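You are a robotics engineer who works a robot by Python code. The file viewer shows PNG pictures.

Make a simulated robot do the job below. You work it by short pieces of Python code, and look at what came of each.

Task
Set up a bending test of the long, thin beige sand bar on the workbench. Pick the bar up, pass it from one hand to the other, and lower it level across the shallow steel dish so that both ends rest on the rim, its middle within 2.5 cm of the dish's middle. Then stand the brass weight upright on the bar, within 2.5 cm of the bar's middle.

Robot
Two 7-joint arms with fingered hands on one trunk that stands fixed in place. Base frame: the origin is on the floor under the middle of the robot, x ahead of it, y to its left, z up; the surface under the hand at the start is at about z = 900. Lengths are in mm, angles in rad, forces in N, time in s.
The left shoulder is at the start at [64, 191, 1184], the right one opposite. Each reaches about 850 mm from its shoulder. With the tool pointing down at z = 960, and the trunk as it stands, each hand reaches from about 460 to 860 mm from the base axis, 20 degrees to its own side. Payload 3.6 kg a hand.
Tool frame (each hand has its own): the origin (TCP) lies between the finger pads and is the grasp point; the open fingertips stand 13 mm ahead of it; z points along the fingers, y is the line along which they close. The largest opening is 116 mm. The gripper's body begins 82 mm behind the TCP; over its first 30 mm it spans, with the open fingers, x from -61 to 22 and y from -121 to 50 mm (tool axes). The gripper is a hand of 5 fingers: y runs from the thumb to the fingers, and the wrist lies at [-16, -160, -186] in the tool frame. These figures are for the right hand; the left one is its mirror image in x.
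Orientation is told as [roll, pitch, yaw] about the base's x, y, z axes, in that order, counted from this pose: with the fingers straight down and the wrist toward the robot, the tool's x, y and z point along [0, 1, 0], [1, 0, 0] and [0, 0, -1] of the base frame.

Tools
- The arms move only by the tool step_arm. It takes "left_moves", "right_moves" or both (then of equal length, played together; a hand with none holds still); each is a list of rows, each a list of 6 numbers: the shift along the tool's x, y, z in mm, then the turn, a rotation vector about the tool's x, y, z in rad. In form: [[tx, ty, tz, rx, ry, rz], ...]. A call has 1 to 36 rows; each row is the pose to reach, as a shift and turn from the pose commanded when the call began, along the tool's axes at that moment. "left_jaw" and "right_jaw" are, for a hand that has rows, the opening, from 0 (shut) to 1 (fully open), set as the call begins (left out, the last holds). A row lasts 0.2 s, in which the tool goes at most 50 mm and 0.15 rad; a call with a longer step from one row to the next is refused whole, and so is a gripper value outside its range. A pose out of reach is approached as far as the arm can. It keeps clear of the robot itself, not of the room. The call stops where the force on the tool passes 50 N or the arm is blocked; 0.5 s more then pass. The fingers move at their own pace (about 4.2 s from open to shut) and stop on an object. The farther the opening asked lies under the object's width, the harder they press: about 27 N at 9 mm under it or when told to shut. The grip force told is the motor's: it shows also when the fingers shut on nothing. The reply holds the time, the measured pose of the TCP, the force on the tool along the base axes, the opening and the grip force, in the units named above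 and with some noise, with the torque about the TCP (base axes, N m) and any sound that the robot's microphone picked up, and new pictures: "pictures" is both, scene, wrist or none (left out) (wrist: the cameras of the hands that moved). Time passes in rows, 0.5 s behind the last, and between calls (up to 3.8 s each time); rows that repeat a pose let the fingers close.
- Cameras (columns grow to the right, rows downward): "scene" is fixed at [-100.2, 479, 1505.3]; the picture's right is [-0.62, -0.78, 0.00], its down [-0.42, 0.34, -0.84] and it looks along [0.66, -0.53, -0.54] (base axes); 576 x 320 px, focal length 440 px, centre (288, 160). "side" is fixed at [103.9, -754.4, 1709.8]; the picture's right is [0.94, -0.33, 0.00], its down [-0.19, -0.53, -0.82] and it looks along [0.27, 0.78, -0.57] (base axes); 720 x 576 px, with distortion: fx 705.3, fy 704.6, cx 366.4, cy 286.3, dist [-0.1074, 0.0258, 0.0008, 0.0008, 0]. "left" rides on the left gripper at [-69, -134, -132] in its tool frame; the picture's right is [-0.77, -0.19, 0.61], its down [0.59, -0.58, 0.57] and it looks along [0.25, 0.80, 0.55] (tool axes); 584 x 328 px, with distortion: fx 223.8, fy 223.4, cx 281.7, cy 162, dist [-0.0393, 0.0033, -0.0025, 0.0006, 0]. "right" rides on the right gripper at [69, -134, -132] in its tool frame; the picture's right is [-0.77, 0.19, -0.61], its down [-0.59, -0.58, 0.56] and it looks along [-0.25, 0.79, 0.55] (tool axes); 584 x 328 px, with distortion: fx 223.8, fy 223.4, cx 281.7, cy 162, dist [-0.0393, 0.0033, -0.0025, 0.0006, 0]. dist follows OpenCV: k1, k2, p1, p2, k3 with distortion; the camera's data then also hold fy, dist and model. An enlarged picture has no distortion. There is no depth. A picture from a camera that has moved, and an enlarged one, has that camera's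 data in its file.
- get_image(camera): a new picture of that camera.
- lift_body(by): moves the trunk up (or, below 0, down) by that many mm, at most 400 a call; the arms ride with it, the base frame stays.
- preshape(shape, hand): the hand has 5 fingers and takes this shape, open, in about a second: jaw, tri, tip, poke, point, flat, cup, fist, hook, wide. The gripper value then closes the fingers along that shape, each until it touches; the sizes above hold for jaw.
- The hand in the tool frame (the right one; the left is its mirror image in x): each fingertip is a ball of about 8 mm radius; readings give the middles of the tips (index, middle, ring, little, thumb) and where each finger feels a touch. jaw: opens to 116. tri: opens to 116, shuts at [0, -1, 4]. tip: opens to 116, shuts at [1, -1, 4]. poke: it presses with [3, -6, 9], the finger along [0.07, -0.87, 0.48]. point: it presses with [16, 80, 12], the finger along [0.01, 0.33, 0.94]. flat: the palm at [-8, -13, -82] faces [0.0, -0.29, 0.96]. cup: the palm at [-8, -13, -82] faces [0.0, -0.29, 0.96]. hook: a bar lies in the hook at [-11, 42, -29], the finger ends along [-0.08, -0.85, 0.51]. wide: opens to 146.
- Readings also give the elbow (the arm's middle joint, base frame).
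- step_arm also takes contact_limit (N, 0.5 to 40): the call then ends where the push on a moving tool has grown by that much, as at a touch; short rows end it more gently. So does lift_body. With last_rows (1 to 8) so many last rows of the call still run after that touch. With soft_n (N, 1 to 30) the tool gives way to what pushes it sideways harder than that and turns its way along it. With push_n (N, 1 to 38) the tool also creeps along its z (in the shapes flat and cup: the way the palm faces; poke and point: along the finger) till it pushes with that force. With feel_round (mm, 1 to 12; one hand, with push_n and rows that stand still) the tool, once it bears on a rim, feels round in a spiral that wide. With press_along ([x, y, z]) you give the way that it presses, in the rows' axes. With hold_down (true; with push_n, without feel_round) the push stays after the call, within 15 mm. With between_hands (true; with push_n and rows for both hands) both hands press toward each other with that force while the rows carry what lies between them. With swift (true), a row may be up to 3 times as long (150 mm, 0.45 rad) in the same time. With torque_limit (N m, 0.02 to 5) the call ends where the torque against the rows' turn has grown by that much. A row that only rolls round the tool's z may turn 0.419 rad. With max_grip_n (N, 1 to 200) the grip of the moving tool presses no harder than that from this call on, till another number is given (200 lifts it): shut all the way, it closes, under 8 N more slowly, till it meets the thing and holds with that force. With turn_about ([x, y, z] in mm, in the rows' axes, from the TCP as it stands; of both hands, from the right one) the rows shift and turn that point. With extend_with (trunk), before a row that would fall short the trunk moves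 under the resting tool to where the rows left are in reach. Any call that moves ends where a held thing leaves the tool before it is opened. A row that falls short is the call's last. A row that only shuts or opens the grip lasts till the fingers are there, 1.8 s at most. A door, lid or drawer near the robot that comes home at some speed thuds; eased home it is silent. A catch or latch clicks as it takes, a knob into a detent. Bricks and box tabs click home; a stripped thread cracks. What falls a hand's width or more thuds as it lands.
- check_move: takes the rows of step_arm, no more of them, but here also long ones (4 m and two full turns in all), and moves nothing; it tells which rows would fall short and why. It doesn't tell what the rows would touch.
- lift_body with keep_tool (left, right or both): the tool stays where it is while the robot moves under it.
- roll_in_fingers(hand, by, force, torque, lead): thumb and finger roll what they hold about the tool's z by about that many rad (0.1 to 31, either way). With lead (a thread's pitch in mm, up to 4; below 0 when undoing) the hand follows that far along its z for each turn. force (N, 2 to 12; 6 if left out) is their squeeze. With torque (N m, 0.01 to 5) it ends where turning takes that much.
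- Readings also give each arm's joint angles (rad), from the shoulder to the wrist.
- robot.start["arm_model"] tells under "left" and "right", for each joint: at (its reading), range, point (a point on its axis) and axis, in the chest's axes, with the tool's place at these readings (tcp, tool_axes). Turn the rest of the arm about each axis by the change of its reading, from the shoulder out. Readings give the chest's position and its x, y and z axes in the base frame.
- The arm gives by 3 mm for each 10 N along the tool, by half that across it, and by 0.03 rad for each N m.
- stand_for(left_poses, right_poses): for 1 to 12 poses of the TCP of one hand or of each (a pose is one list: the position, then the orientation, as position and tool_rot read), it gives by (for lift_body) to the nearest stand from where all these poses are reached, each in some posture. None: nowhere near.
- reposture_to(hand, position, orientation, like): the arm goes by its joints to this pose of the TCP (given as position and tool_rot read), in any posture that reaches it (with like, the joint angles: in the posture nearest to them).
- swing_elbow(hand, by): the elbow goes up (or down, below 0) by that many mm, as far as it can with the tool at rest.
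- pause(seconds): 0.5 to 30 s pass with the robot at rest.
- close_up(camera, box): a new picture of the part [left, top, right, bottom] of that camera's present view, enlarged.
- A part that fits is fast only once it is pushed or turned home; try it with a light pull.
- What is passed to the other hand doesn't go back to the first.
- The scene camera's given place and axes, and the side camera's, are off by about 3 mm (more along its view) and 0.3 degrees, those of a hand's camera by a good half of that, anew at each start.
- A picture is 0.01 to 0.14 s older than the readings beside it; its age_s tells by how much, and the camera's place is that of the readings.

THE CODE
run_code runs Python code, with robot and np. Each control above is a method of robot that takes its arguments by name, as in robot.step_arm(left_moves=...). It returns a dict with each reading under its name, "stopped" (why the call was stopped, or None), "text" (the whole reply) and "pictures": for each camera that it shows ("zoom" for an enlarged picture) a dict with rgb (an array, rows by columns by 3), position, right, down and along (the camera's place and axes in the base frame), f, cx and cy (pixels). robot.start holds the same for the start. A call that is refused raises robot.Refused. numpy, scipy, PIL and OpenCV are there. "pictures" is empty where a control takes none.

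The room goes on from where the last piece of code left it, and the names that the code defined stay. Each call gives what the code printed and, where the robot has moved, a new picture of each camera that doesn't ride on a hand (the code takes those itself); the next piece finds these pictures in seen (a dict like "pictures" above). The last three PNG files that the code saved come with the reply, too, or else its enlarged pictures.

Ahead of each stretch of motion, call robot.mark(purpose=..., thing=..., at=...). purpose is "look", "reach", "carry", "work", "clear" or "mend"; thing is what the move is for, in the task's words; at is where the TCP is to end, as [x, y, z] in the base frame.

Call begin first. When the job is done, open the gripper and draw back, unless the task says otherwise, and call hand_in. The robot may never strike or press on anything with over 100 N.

Request:
begin()

```text
The code runs in /workdir/runs/start0.
clock: 0.0
left_position: [531.3, 276.4, 1121.8]
left_tool_rot: [0.001, 0.002, -0.001]
left_wrist_force: [-0.3, 0.6, 0.2]
left_moment: [0.0, 0.01, -0.01]
left_finger_gap: 115.8
left_grip_force: 0.1
left_shape: jaw
left_fingertips: [[-8.7, 65.6, 4.8], [9.9, 66.1, 5.1], [27.7, 66.3, -0.2], [43.7, 65.6, -19.6], [-0.3, -67.1, 3.9]]
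left_joint angles: [0.801, 0.929, 0.136, 2.114, 0.869, -1.883, 0.529]
left_elbow: [253.3, 417.0, 1073.7]
right_position: [587.6, -88.7, 1110.1]
right_tool_rot: [0.001, 0.0, 0.002]
right_wrist_force: [0.1, -1.2, -0.4]
right_moment: [0.03, 0.0, 0.02]
right_finger_gap: 115.8
right_grip_force: 0.0
right_shape: jaw
right_fingertips: [[9.5, 66.4, 4.7], [-9.7, 66.0, 4.6], [-28.2, 65.8, 0.2], [-44.7, 66.1, -19.6], [0.7, -66.7, 3.9]]
right_joint angles: [1.138, 0.545, -0.323, 1.957, 0.494, -1.955, 0.749]
right_elbow: [348.7, -285.3, 1084.6]
trunk travel left (down, up): [-374.0, 388.0]
chest position: [29.4, 0.3, 1180.4]
chest axes: [[0.9953, 0.0004, -0.097], [-0.0004, 1.0, -0.0002], [0.097, 0.0002, 0.9953]]
at 0 s; pictures: scene, side
```

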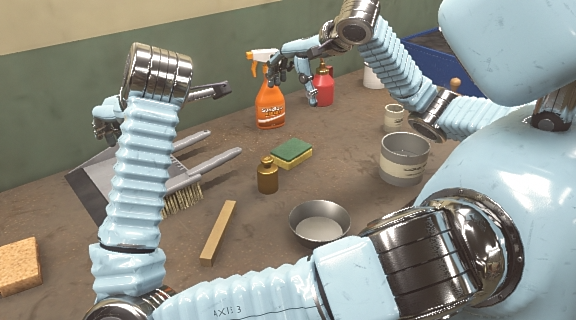

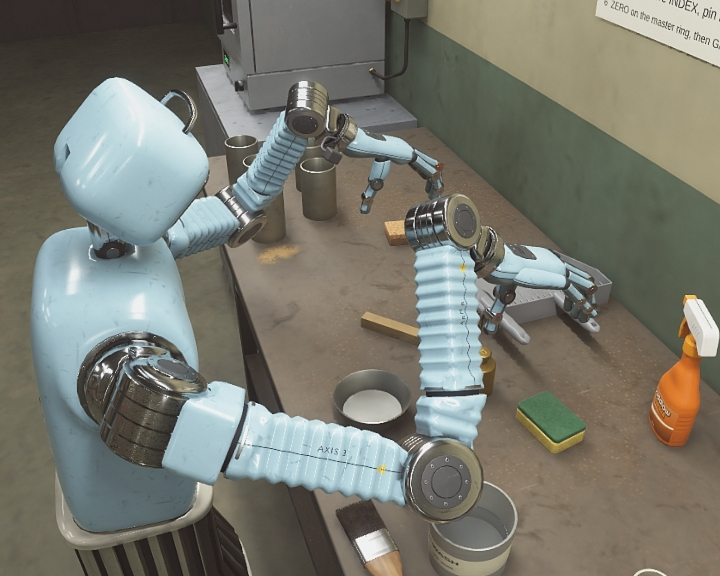

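```python
from PIL import Image
print(robot.start.keys())
print(robot.start['arm_model'])
def save(p,name,scale=1):
    im=Image.fromarray(np.asarray(p['rgb']).astype(np.uint8))
    if scale!=1: im=im.resize((int(im.width*scale),int(im.height*scale)),Image.LANCZOS)
    im.save(name)
z1=robot.close_up(camera='scene',box=[180,140,372,280])
print(z1['text']); z1=z1['pictures']['zoom']
print({k:(v if k!='rgb' else v.shape) for k,v in z1.items()})
z2=robot.close_up(camera='side',box=[320,290,520,450])['pictures']['zoom']
print({k:(v if k!='rgb' else v.shape) for k,v in z2.items()})
save(z1,'z1.png');save(z2,'z2.png')
```

```text
dict_keys(['stopped', 'text', 'clock', 'left_position', 'left_tool_rot', 'left_wrist_force', 'left_moment', 'left_finger_gap', 'left_grip_force', 'left_shape', 'left_fingertips', 'left_joint angles', 'left_elbow', 'right_position', 'right_tool_rot', 'right_wrist_force', 'right_moment', 'right_finger_gap', 'right_grip_force', 'right_shape', 'right_fingertips', 'right_joint angles', 'right_elbow', 'trunk travel left (down, up)', 'chest position', 'chest axes', 'pictures', 'arm_model'])
{'left': {'at': [0.80023, 0.92764, 0.13544, 2.11377, 0.8697, -1.88269, 0.52953], 'range': [[-1.15192, 2.96706], [-0.40143, 2.56563], [-2.56563, 2.56563], [0.03491, 2.51327], [-2.86234, 2.86234], [-2.00713, 2.00713], [-3.00197, 3.00197]], 'point': [[19.5, 124.4, 0.1], [34.0, 190.6, 6.0], [88.3, 258.7, -28.2], [233.7, 414.1, -85.5], [280.0, 386.1, -5.4], [327.3, 292.0, 159.7], [371.6, 292.0, 127.0]], 'axis': [[0.0001, -0.9553, -0.2957], [0.6962, -0.2121, 0.6857], [-0.5809, -0.7277, 0.3647], [0.5118, -0.6749, -0.5316], [-0.2418, 0.4806, -0.8429], [-0.2998, -0.8632, -0.4062], [-0.8041, -0.0004, 0.5944]], 'slides': [False, False, False, False, False, False, False], 'tcp': [504.7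, 275.9, -10.4], 'tool_axes': [[-0.0005, 1.0, 0.0], [0.9954, 0.0005, 0.0963], [0.0963, 0.0, -0.9954]]}, 'right': {'at': [1.13708, 0.54384, -0.32289, 1.95704, 0.4948, -1.95477, 0.74875], 'range': [[-1.15192, 2.96706], [-0.40143, 2.56563], [-2.56563, 2.56563], [0.03491, 2.51327], [-2.86234, 2.86234], [-2.00713, 2.00713], [-3.00197, 3.00197]], 'point': [[19.6, -124.8, 0.1], [37.8, -189.3, 11.2], [120.2, -222.2, -18.5], [326.2, -283.2, -67.6], [364.5, -228.6, 2.4], [384.4, -104.9, 152.9], [428.6, -104.9, 120.3]], 'axis': [[-0.0001, -0.9554, 0.2954], [-0.4199, -0.268, -0.8671], [0.8807, -0.3512, -0.3179], [-0.0747, -0.7657, 0.6389], [0.1015, 0.6315, 0.7687], [0.4053, -0.7319, 0.5478], [0.8044, 0.0008, -0.5941]], 'slides': [False, False, False, False, False, False, False], 'tcp': [561.7, -88.5, -17.0], 'tool_axes': [[-0.0012, 1.0, -0.0003], [0.9953, 0.0012, 0.0967], [0.0967, -0.0001, -0.9953]]}}
2.29 times; it has an f, cx and cy of its own
{'position': array([-100.2,  479. , 1505.3]), 'right': array([-0.625 , -0.7806,  0.    ]), 'down': array([-0.4236,  0.3392, -0.8399]), 'along': array([ 0.6557, -0.525 , -0.5427]), 'f': 1004.8, 'cx': 315.4, 'cy': 45.7, 'age_s': 0.062, 'rgb': (320, 576, 3)}
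{'position': array([ 103.9, -754.4, 1709.8]), 'right': array([ 0.9429, -0.3331,  0.    ]), 'down': array([-0.1883, -0.5329, -0.825 ]), 'along': array([ 0.2748,  0.7779, -0.5652]), 'f': 2516.2, 'cx': 166.4, 'cy': -12.6, 'age_s': 0.07, 'rgb': (579, 720, 3)}
at 0 s; pictures: z1.png, z2.png
```

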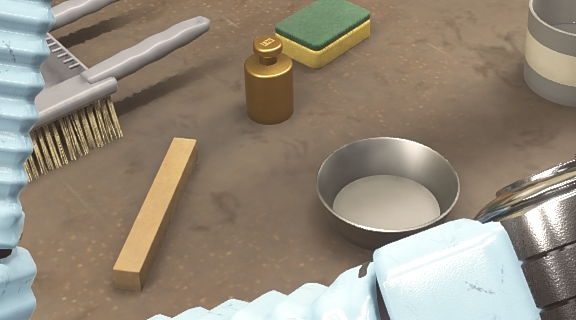

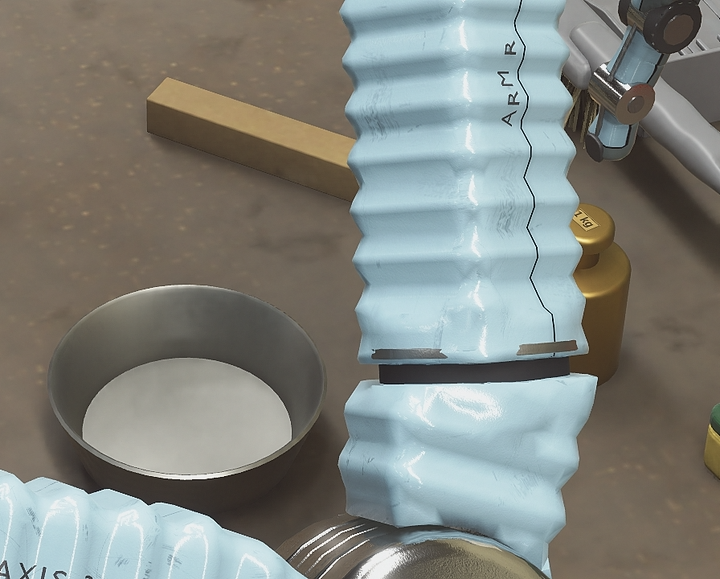

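```python
def zoom(cam,box,name=None,scale=1):
    p=robot.close_up(camera=cam,box=box)['pictures']['zoom']
    if name: save(p,name,scale)
    return p
A=zoom('scene',[160,194,288,270],'a.png',2)
B=zoom('scene',[268,192,372,252],'b.png',2)
C=zoom('scene',[220,148,316,202],'c.png',2)
for p in (A,B,C): print(p['f'],p['cx'],p['cy'],p['rgb'].shape)
```

```text
1850.9 557.5 -143.2 (320, 576, 3)
2344.5 117.3 -170.7 (320, 576, 3)
2605.0 406.5 71.1 (320, 576, 3)
at 0 s; pictures: a.png, b.png, c.png
```

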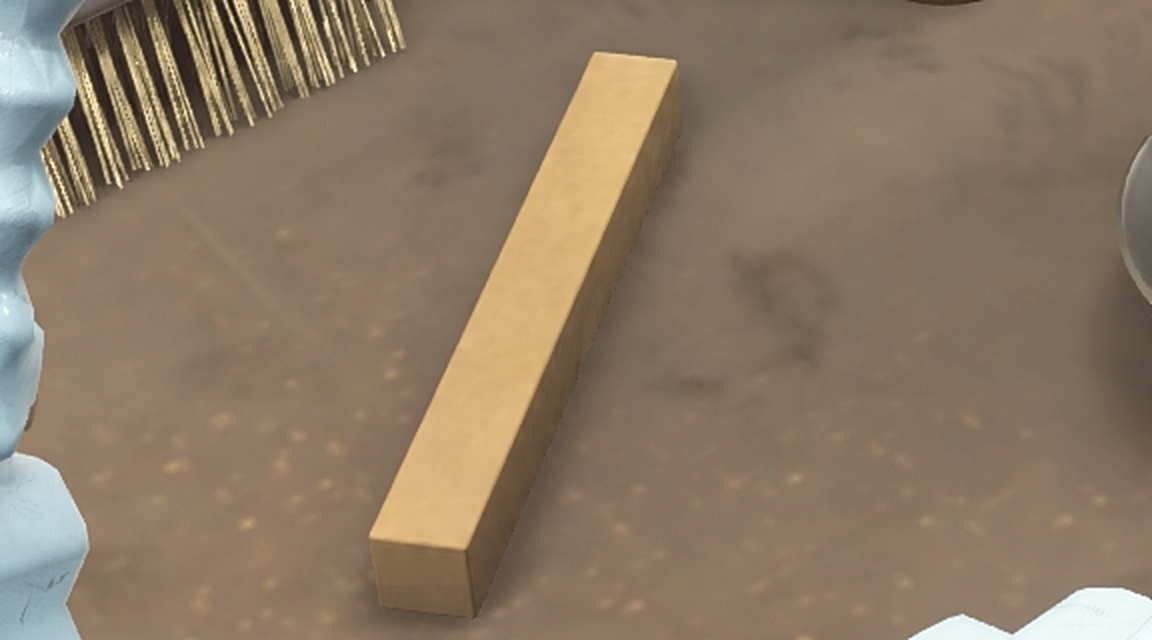

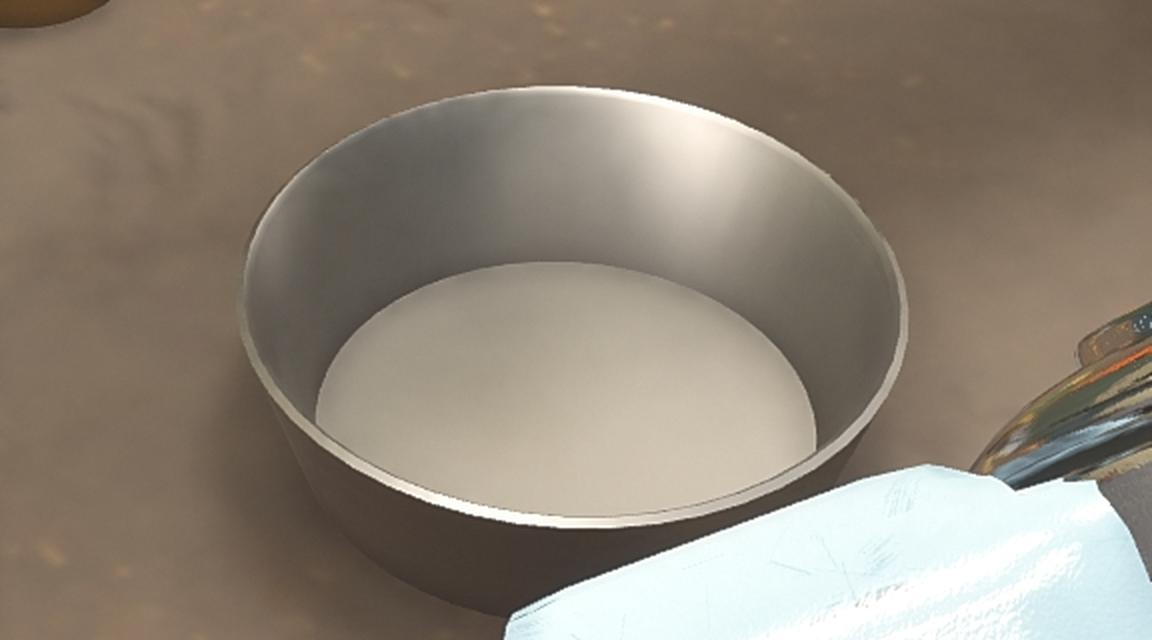

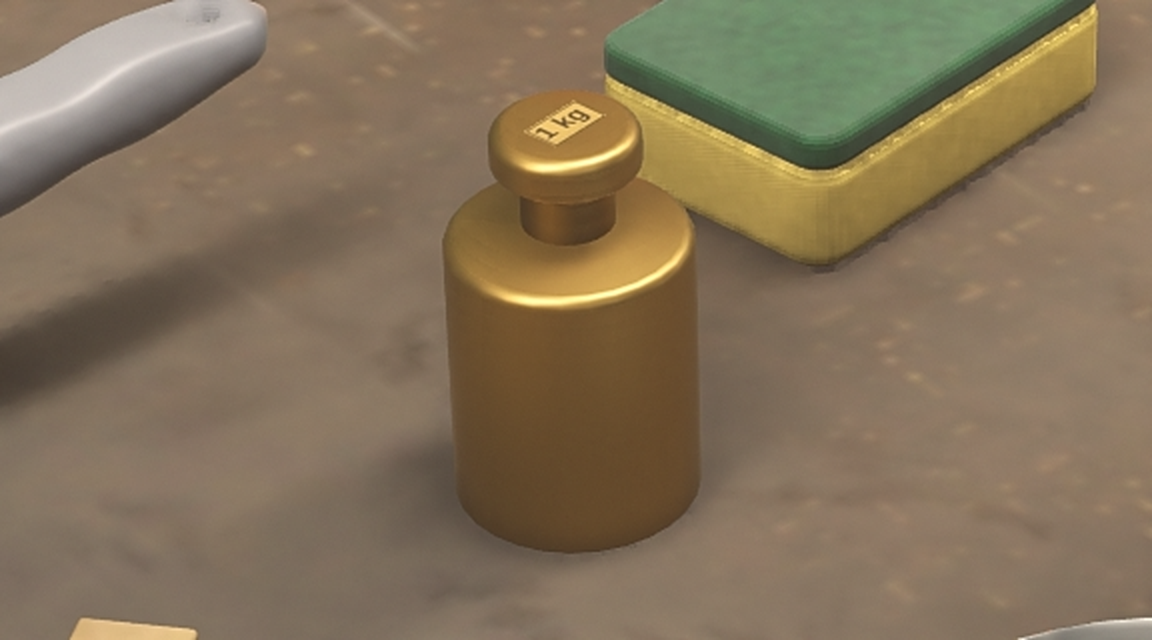

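```python
D=zoom('side',[340,280,460,376],'d.png',1.5)
E=zoom('side',[312,352,432,448],'e.png',1.5)
F=zoom('side',[430,320,550,416],'f.png',1.5)
for p in (D,E,F): print(p['f'],p['cx'],p['cy'],p['rgb'].shape)
```

```text
4219.0 158.4 38.6 (579, 720, 3)
4206.9 326.7 -392.7 (579, 720, 3)
4171.2 -376.7 -198.1 (579, 720, 3)
at 0 s; pictures: d.png, e.png, f.png
```

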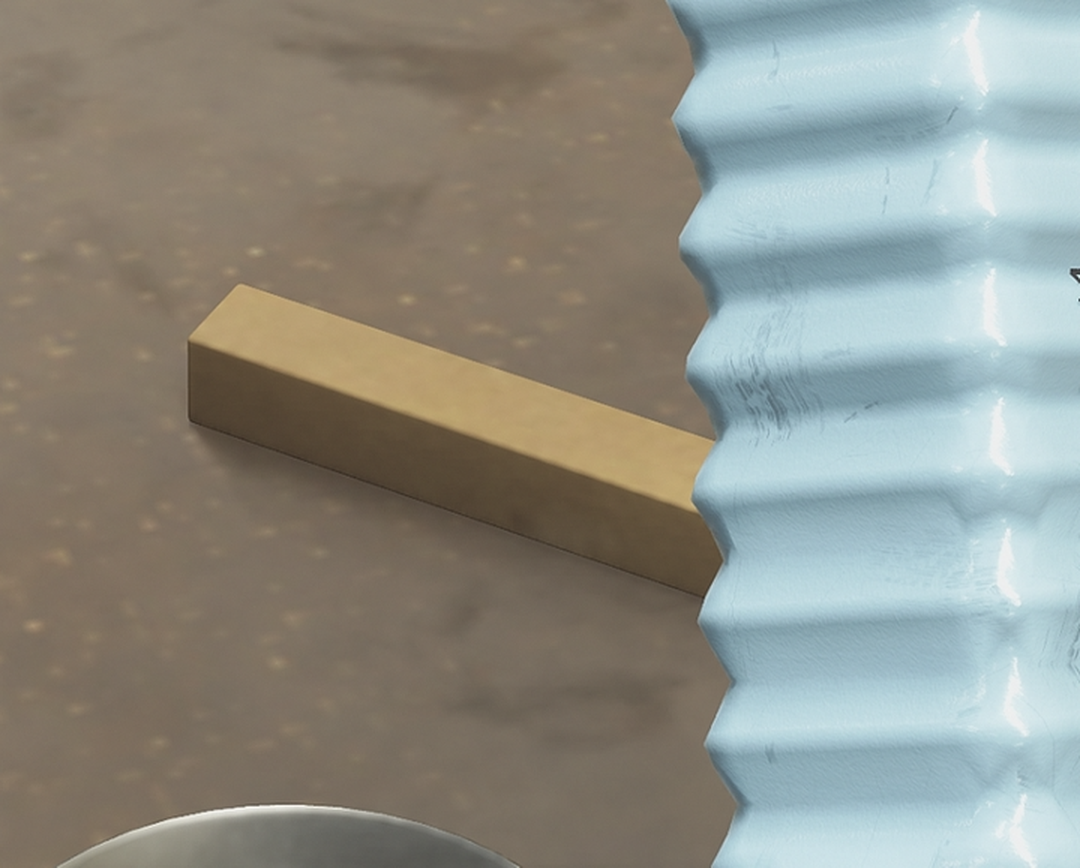

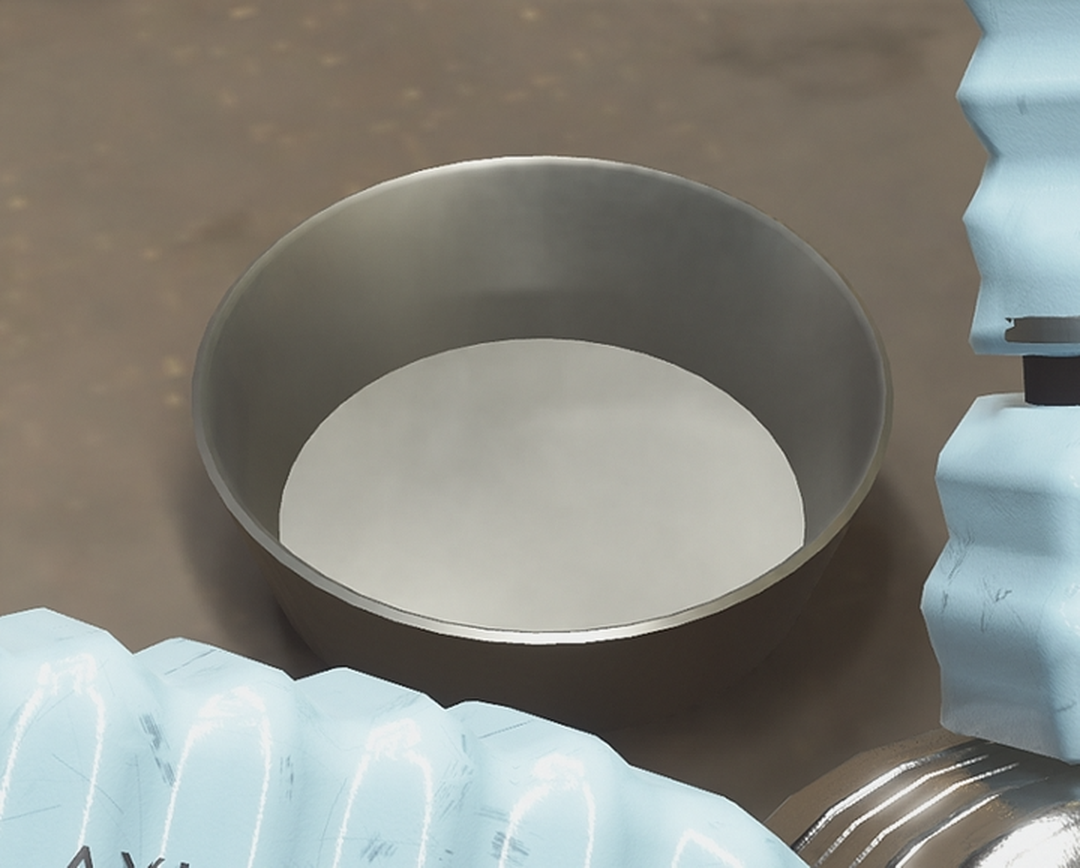

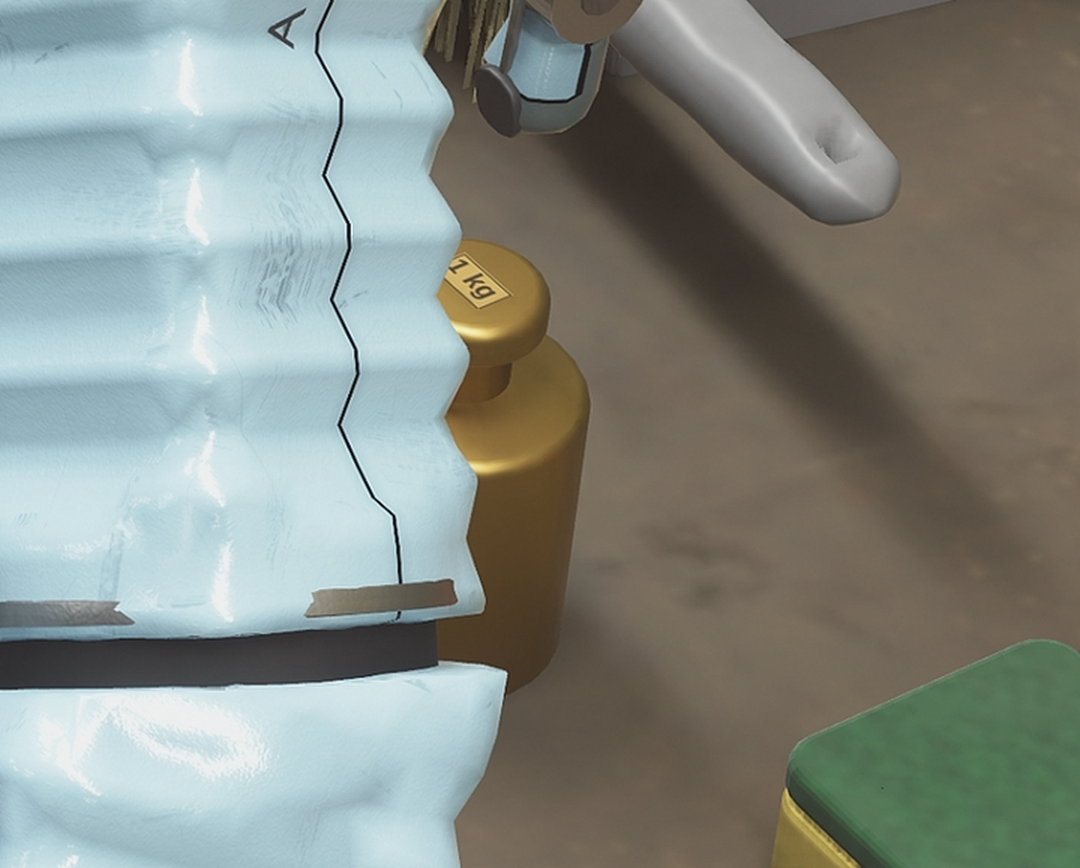

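```python
L0=robot.get_image(camera='left')['pictures']['left']
R0=robot.get_image(camera='right')['pictures']['right']
save(L0,'l.png',2);save(R0,'r.png',2)
for p in (L0,R0): print({k:(v if k!='rgb' else v.shape) for k,v in p.items()})
```

```text
{'position': array([ 398.4,  207.7, 1254.9]), 'right': array([-0.1856, -0.7694, -0.6111]), 'down': array([-0.5779,  0.5886, -0.5655]), 'along': array([ 0.7948,  0.2482, -0.5539]), 'f': 223.8, 'cx': 281.7, 'cy': 162.0, 'fy': 223.4, 'dist': array([-0.0393,  0.0033, -0.0025,  0.0006,  0.    ]), 'model': 'radial', 'age_s': 0.05, 'rgb': (328, 584, 3)}
{'position': array([ 452.6,  -18.6, 1242.4]), 'right': array([ 0.1887, -0.7681,  0.612 ]), 'down': array([-0.5761, -0.5912, -0.5643]), 'along': array([ 0.7953, -0.2461, -0.554 ]), 'f': 223.8, 'cx': 281.7, 'cy': 162.0, 'fy': 223.4, 'dist': array([-0.0393,  0.0033, -0.0025,  0.0006,  0.    ]), 'model': 'radial', 'age_s': 0.049, 'rgb': (328, 584, 3)}
at 0 s; pictures: l.png, r.png
```

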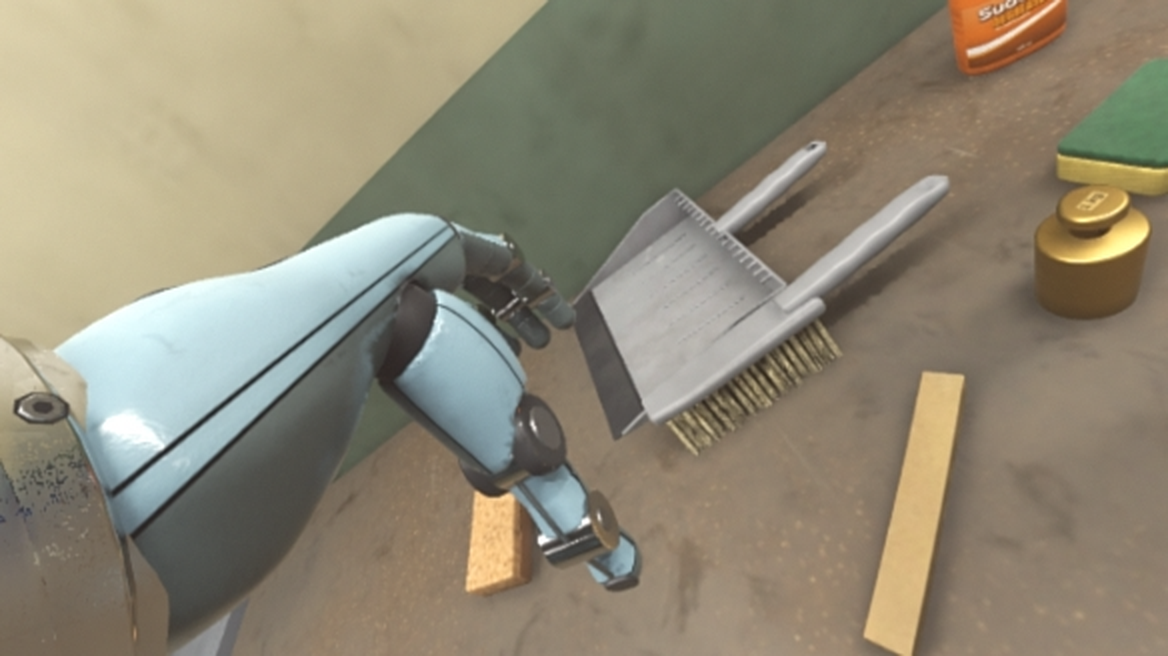

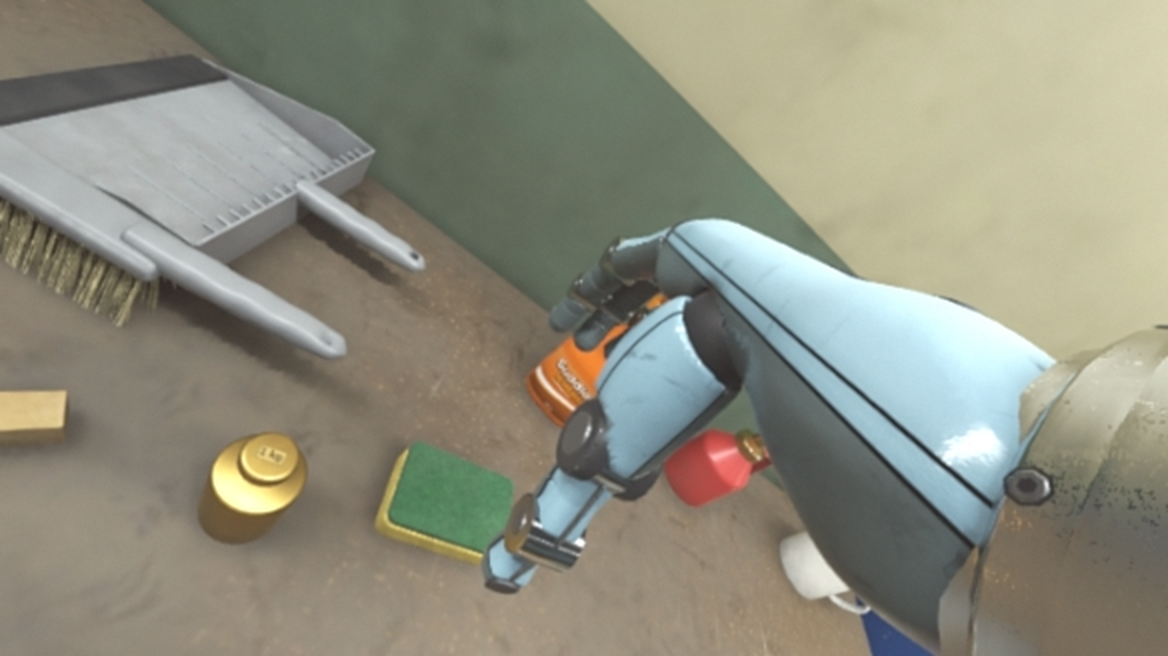

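```python
import cv2
from scipy.optimize import least_squares
from scipy.spatial.transform import Rotation as Rot, Slerp
np.set_printoptions(precision=2,suppress=True,linewidth=150)
def ray(p,u,v,s=1):
    u=u/s;v=v/s
    fy=p.get('fy',p['f'])
    x=(u-p['cx'])/p['f'];y=(v-p['cy'])/fy
    if 'dist' in p and p['dist'] is not None:
        K=np.array([[p['f'],0,p['cx']],[0,fy,p['cy']],[0,0,1.]])
        x,y=cv2.undistortPointsIter(np.array([[[u,v]]],float),K,np.array(p['dist'],float),None,None,(3,50,1e-9))[0,0]
    d=np.array(p['along'])+x*np.array(p['right'])+y*np.array(p['down'])
    return np.array(p['position'],float),d/np.linalg.norm(d)
def proj(p,X,s=1):
    X=np.atleast_2d(X)-np.array(p['position'])
    x=X@np.array(p['right']);y=X@np.array(p['down']);z=X@np.array(p['along'])
    x=x/z;y=y/z
    if 'dist' in p and p['dist'] is not None:
        k1,k2,p1,p2,k3=p['dist'];r2=x*x+y*y;k=1+k1*r2+k2*r2**2+k3*r2**3
        x,y=x*k+2*p1*x*y+p2*(r2+2*x*x),y*k+p1*(r2+2*y*y)+2*p2*x*y
    return np.c_[p['f']*x+p['cx'],p.get('fy',p['f'])*y+p['cy']]*s
def onz(r,z):
    o,d=r;return o+d*(z-o[2])/d[2]
def tri(*rs):
    M=np.zeros((3,3));b=np.zeros(3)
    for o,d in rs:
        P=np.eye(3)-np.outer(d,d);M+=P;b+=P@o
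    X=np.linalg.solve(M,b)
    return X,np.array([np.linalg.norm(np.cross(X-o,d)) for o,d in rs])
try: ray(L0,100,100)
except Exception as e: print(e)
print('near-left',tri(ray(A,370,538,2),ray(D,240,284,1.5),ray(L0,864,636,2)))
print('near-right',tri(ray(A,468,549,2),ray(D,188,340,1.5),ray(L0,911,656,2)))
print('near-right bottom',tri(ray(A,474,618,2),ray(D,189,420,1.5)))
print('far-left',tri(ray(A,595,52,2),ray(L0,923,371,2),ray(R0,66,391,2)))
print('far-right',tri(ray(A,677,60,2),ray(L0,965,375,2),ray(R0,63,428,2)))
print('weight top',tri(ray(C,565,124,2),ray(F,475,281,1.5),ray(L0,1093,201,2),ray(R0,271,455,2)))
for z in (918,920,922,924):
    P=np.array([onz(ray(A,*uv,2),z) for uv in [(370,538),(468,549),(677,60),(595,52)]])
    print(z,P.mean(0),[np.linalg.norm(P[i]-P[(i+1)%4]).round(1) for i in range(4)])
# dish rim outer edge
sc=[(239,310),(252,235),(300,171),(400,112),(560,85),(700,107),(800,156),(870,222),(908,315),(890,392),(830,457),(720,510),(590,528),(450,510),(340,458),(270,392)]
sd=[(192,400),(215,310),(290,231),(400,177),(540,155),(680,176),(790,230),(865,308),(893,400),(865,494),(790,573),(680,625),(545,644),(400,622),(290,570),(220,494)]
def res(x):
    r=[]
    for p,pts,s in((B,sc,2),(E,sd,1.5)):
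        for uv in pts: r.append(np.linalg.norm(onz(ray(p,*uv,s),x[2])[:2]-x[:2])-x[3])
    return r
o=least_squares(res,[400,-30,940,60]);print(o.x,np.std(o.fun))
for p,pts,s in((B,sc,2),(E,sd,1.5)):
  for z in (936,940,944):
    o=least_squares(lambda x:[np.linalg.norm(onz(ray(p,*uv,s),z)[:2]-x[:2])-x[2] for uv in pts],[400,-30,60]);print(z,o.x,np.std(o.fun))
```

```text
near-left (array([455.33, 243.61, 922.52]), array([4.96, 4.67, 2.72]))
near-right (array([439.14, 228.69, 922.69]), array([5.04, 4.47, 3.09]))
near-right bottom (array([438.36, 231.16, 901.71]), array([4.28, 4.28]))
far-left (array([568.74, 113.48, 919.09]), array([1.73, 3.32, 1.94]))
far-right (array([552.42,  98.53, 918.8 ]), array([1.71, 2.98, 1.95]))
weight top (array([567.79,   3.16, 984.39]), array([3.44, 3.97, 1.55, 2.55]))
918 [502.37 171.78 918.  ] [np.float64(22.0), np.float64(172.9), np.float64(21.6), np.float64(173.0)]
920 [500.32 172.83 920.  ] [np.float64(22.0), np.float64(172.3), np.float64(21.5), np.float64(172.4)]
922 [498.27 173.87 922.  ] [np.float64(21.9), np.float64(171.7), np.float64(21.4), np.float64(171.8)]
924 [496.21 174.92 924.  ] [np.float64(21.8), np.float64(171.1), np.float64(21.4), np.float64(171.2)]
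[382.6   16.75 937.09  61.89] 2.795601938334372
936 [379.66  15.07  61.83] 0.3818636420036262
940 [376.28  18.33  61.39] 0.3791806021862665
944 [372.91  21.59  60.96] 0.3764975623689185
936 [386.77  18.88  62.02] 0.1975862364930256
940 [385.31  14.88  61.7 ] 0.19656485506894167
944 [383.84  10.88  61.38] 0.19554347364480176
at 0 s; pictures: none, as the robot has not moved
```

```python
R00=np.array([[0,1,0],[1,0,0],[0,0,-1.]]).T
def RM(rpy): return Rot.from_euler('xyz',rpy).as_matrix()@R00
def RPY(R): return Rot.from_matrix(R@R00.T).as_euler('xyz')
S=robot.start
cmd={h:(np.array(S[h+'_position'],float),RM([0,0,0])) for h in('left','right')}
def rel(h,p,R,base=None):
    p0,Rb=base or cmd[h]
    return list(map(float,np.r_[Rb.T@(np.array(p)-p0),Rot.from_matrix(Rb.T@R).as_rotvec()]))
d=np.radians
r=robot.check_move(right_moves=[rel('right',[463,214,990],RM([0,0,d(41)])),rel('right',[463,214,916],RM([0,0,d(41)])),rel('right',[463,214,1000],RM([0,0,d(41)])),rel('right',[380,60,1030],RM([0,0,d(90)]))])
print(r)
r=robot.check_move(left_moves=[rel('left',[476,100,1120],RM([0,0,d(-90)])),rel('left',[476,60,1030],RM([0,0,d(-90)])),rel('left',[420,17,955],RM([0,0,d(-90)]))])
print(r)
print(robot.stand_for(right_poses=[[463,214,916,0,0,d(41)],[380,60,1030,0,0,d(90)],[568,3,950,0,0,d(60)],[381,17,1010,0,0,d(90)]],left_poses=[[476,60,1030,0,0,d(-90)],[476,60,1030,0,0,d(-90)],[420,17,955,0,0,d(-90)],[420,200,1100,0,0,d(-90)]]))
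sc0=S['pictures']['scene'];sd0=S['pictures']['side']
print('can top',tri(ray(sc0,405,144),ray(sd0,473,516)))
print('bristle',onz(ray(A,405,47,2),900),onz(ray(A,60,215,2),900))
print('brush handle',tri(ray(L0,935,184,2),ray(R0,328,342,2),ray(F,838,145,1.5)))
print('sponge',[onz(ray(C,*uv,2),900) for uv in[(825,268),(1095,95)]])
print('cups',[onz(ray(sd0,*uv),900) for uv in[(319,210),(268,235)]])
```

```text
{'stopped': None, 'text': 'every row is in reach\nright fingertips at the last pose, as now bent (base frame): [[370.0, 126.0, 1025.0], [389.0, 126.0, 1025.0], [407.0, 126.0, 1030.0], [423.0, 126.0, 1050.0], [379.0, -7.0, 1026.0]]', 'every row is in reach': '', 'right fingertips at the last pose, as now bent (base frame)': [[370.0, 126.0, 1025.0], [389.0, 126.0, 1025.0], [407.0, 126.0, 1030.0], [423.0, 126.0, 1050.0], [379.0, -7.0, 1026.0]], 'pictures': {}}
{'stopped': None, 'text': 'every row is in reach\nleft fingertips at the last pose, as now bent (base frame): [[410.0, -49.0, 951.0], [429.0, -49.0, 951.0], [447.0, -49.0, 956.0], [463.0, -49.0, 976.0], [419.0, 84.0, 952.0]]', 'every row is in reach': '', 'left fingertips at the last pose, as now bent (base frame)': [[410.0, -49.0, 951.0], [429.0, -49.0, 951.0], [447.0, -49.0, 956.0], [463.0, -49.0, 976.0], [419.0, 84.0, 952.0]], 'pictures': {}}
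{'stopped': None, 'text': 'by: 0.0', 'by': 0.0, 'pictures': {}}
can top (array([ 412.58, -277.79,  985.17]), array([0.09, 0.09]))
bristle [621.67 141.54 900.  ] [615.73 242.41 900.  ]
brush handle (array([653.02,  22.7 , 978.71]), array([0.77, 3.69, 4.34]))
sponge [array([592.24, -78.59, 900.  ]), array([ 607.61, -166.16,  900.  ])]
cups [array([498.4 , 706.58, 900.  ]), array([355.04, 630.36, 900.  ])]
at 0 s; pictures: scene, side
```

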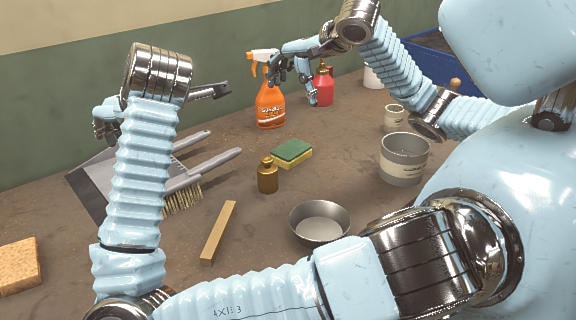

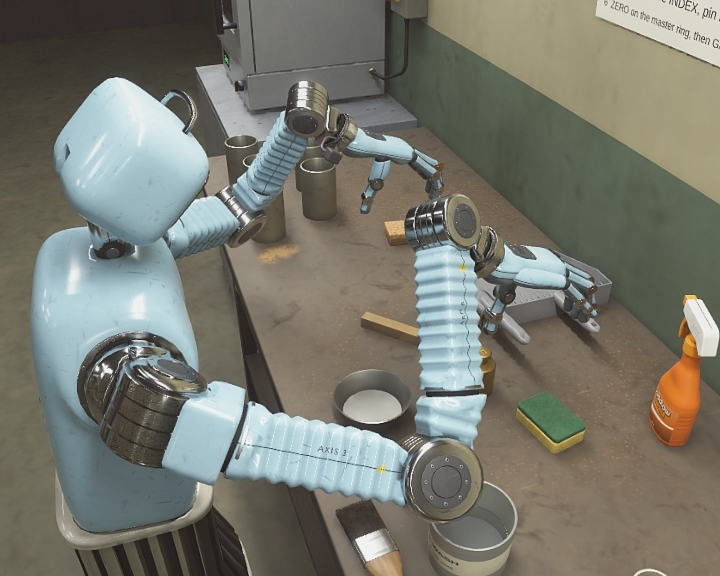

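```python
G=zoom('left',[330,178,584,328],'g.png',2)
H=zoom('right',[0,180,178,280],'h.png',2)
I=zoom('side',[270,70,470,230],'i.png',1.5)
```

```text
at 0 s; pictures: g.png, h.png, i.png
```

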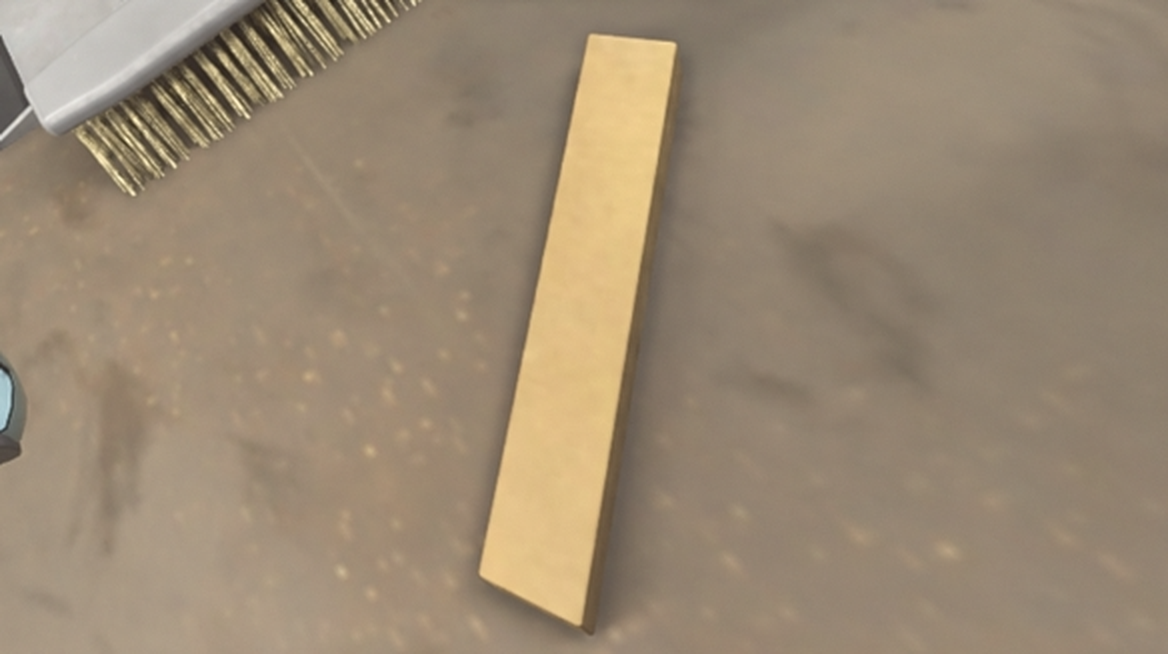

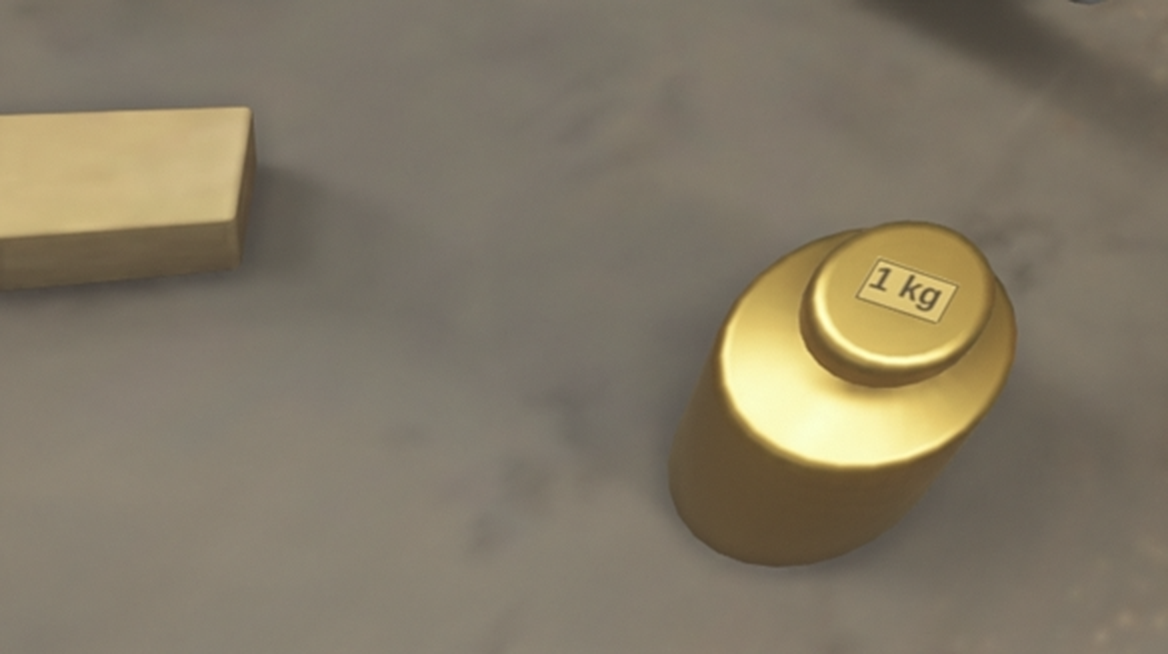

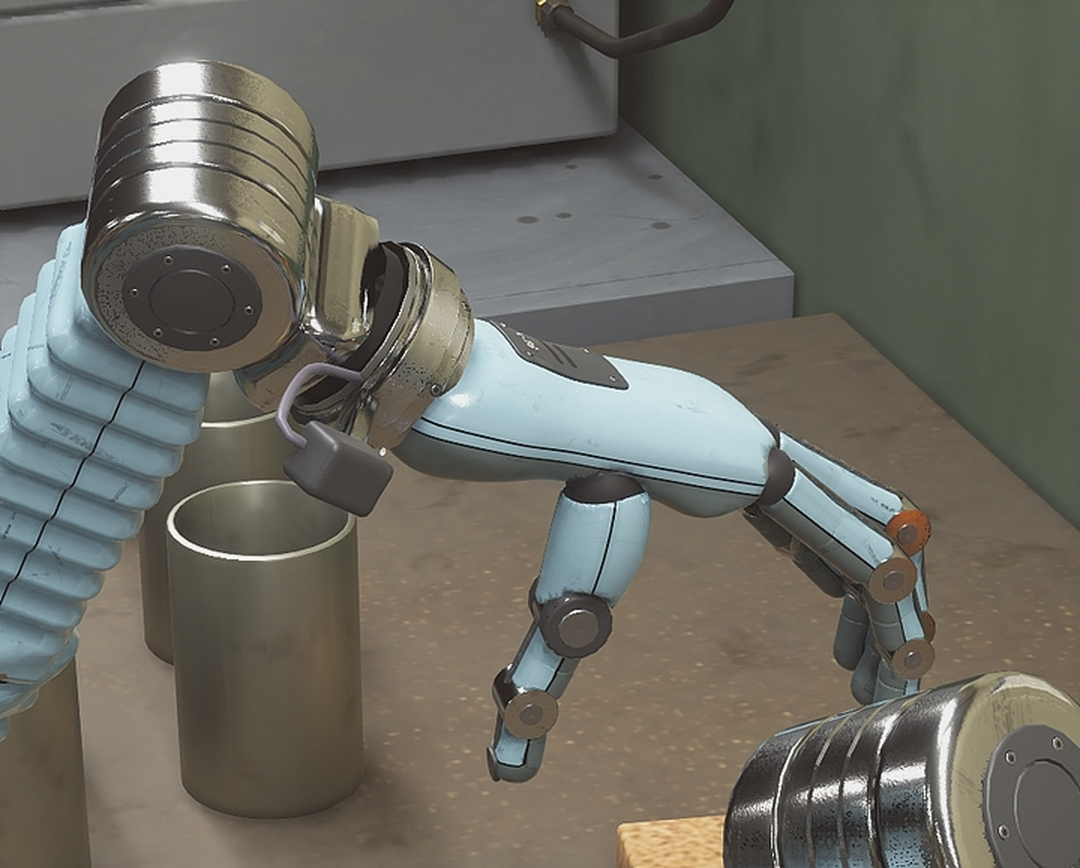

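```python
def corr(p,c):
    # c: 3 shift (camera axes), 3 rotvec (camera axes)
    M=np.array([p['right'],p['down'],p['along']]).T
    M2=M@Rot.from_rotvec(c[3:]).as_matrix()
    q=dict(p);q['position']=np.array(p['position'])+M@c[:3];q['right'],q['down'],q['along']=M2.T
    return q
cams=['scene','side','left','right']
def barpt(b,i,j,k): # i=+1 near-left end, j=+1 far side, k=1 top
    x,y,yaw,L,W,Hh,z0=b
    u=np.array([-np.sin(yaw),np.cos(yaw),0]);v=np.array([np.cos(yaw),np.sin(yaw),0])
    return np.array([x,y,z0+k*Hh])+i*L/2*u+j*W/2*v
barobs=[('scene',A,2,(1,1,1),(370,538)),('scene',A,2,(1,-1,1),(468,549)),('scene',A,2,(1,-1,0),(474,618)),('scene',A,2,(1,1,0),(379,605)),('scene',A,2,(-1,1,1),(595,52)),('scene',A,2,(-1,-1,1),(677,60)),
('side',D,1.5,(1,1,1),(240,284)),('side',D,1.5,(1,-1,1),(188,340)),('side',D,1.5,(1,-1,0),(189,420)),
('left',G,2,(1,1,1),(479,574)),('left',G,2,(1,-1,1),(582,628)),('left',G,2,(-1,1,1),(589,34)),('left',G,2,(-1,-1,1),(677,42)),('left',G,2,(1,-1,0),(593,635)),
('right',H,2,(-1,1,1),(250,106)),('right',H,2,(-1,-1,1),(234,220)),('right',H,2,(-1,-1,0),(240,268))]
wobs=[('scene',C,2,(565,124)),('side',F,1.5,(475,281)),('left',L0,2,(1093,201)),('right',H,2,(907,290))]
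def res(x):
    cc={c:x[6*i:6*i+6] for i,c in enumerate(cams)};b=x[24:31];w=x[31:34];dsh=x[34:38]
    r=[]
    for c in cams:
        k=1 if c in('scene','side') else .6
        r+=list(cc[c][:3]/(np.array([2.5,2.5,4])*k))+list(cc[c][3:]/(d(.25)*k))
    def e(c,p,s,X,uv,sig=.5):
        q=corr(p,cc[c]);dep=(X-q['position'])@q['along']
        return list((proj(q,X,s)[0]-uv)/s/q['f']*dep/sig)
    for c,p,s,ijk,uv in barobs: r+=e(c,p,s,barpt(b,*ijk),uv)
    for c,p,s,uv in wobs: r+=e(c,p,s,w,uv,.7)
    for c,p,pts,s in(('scene',B,sc,2),('side',E,sd,1.5)):
        q=corr(p,cc[c])
        for uv in pts: r.append((np.linalg.norm(onz(ray(q,*uv,s),dsh[2])[:2]-dsh[:2])-dsh[3])/.7)
    r.append((b[6]-900)/3)
    return np.array(r)
x0=np.r_[np.zeros(24),499,173,d(41),172,22,22,900,568,3,984,381,17,938,62]
o=least_squares(res,x0,x_scale='jac');x=o.x
sig=np.sqrt(np.diag(np.linalg.inv(o.jac.T@o.jac)))
CC={c:x[6*i:6*i+6] for i,c in enumerate(cams)}
for c in cams: print(c,CC[c][:3],np.degrees(CC[c][3:]))
bar=x[24:31];wt=x[31:34];dish=x[34:38]
print('bar',bar,np.degrees(bar[2]),sig[24:31]);print('w',wt,sig[31:34]);print('dish',dish,sig[34:38]);print(o.cost,len(o.fun))
# weight profile
q=corr(C,CC['scene'])
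dep=(np.r_[wt[:2],950]-q['position'])@q['along'];k=dep/q['f']/2
print('dia',(696-445)*k,'knob',(643-489)*k*.985,'neck',(616-521)*k)
for z in range(900,990,10): print(z,proj(q,[np.r_[wt[:2],z]],2))
```

```text
scene [-0.17 -2.19  2.67] [-0.02  0.07  0.29]
side [-0.2   0.83 -1.48] [-0.24 -0.09 -0.01]
left [ 0.25  1.51 -0.84] [-0.13  0.01  0.02]
right [ 0.34 -0.74  0.8 ] [0.02 0.02 0.05]
bar [502.94 170.5    0.72 172.09  22.03  20.74 900.19] 41.43615345497499 [1.56 1.27 0.   0.75 0.26 0.48 1.81]
w [567.82   1.68 982.38] [1.66 1.26 1.76]
dish [382.45  12.25 935.19  61.78] [1.41 1.25 1.67 0.22]
8.482700596985637 99
dia 47.5621162292531 knob 28.743814385718736 neck 18.00159777601213
900 [[578.08 479.46]]
910 [[576.63 437.91]]
920 [[575.16 395.92]]
930 [[573.68 353.46]]
940 [[572.18 310.54]]
950 [[570.67 267.15]]
960 [[569.14 223.28]]
970 [[567.59 178.93]]
980 [[566.02 134.07]]
at 0 s; pictures: none, as the robot has not moved
```

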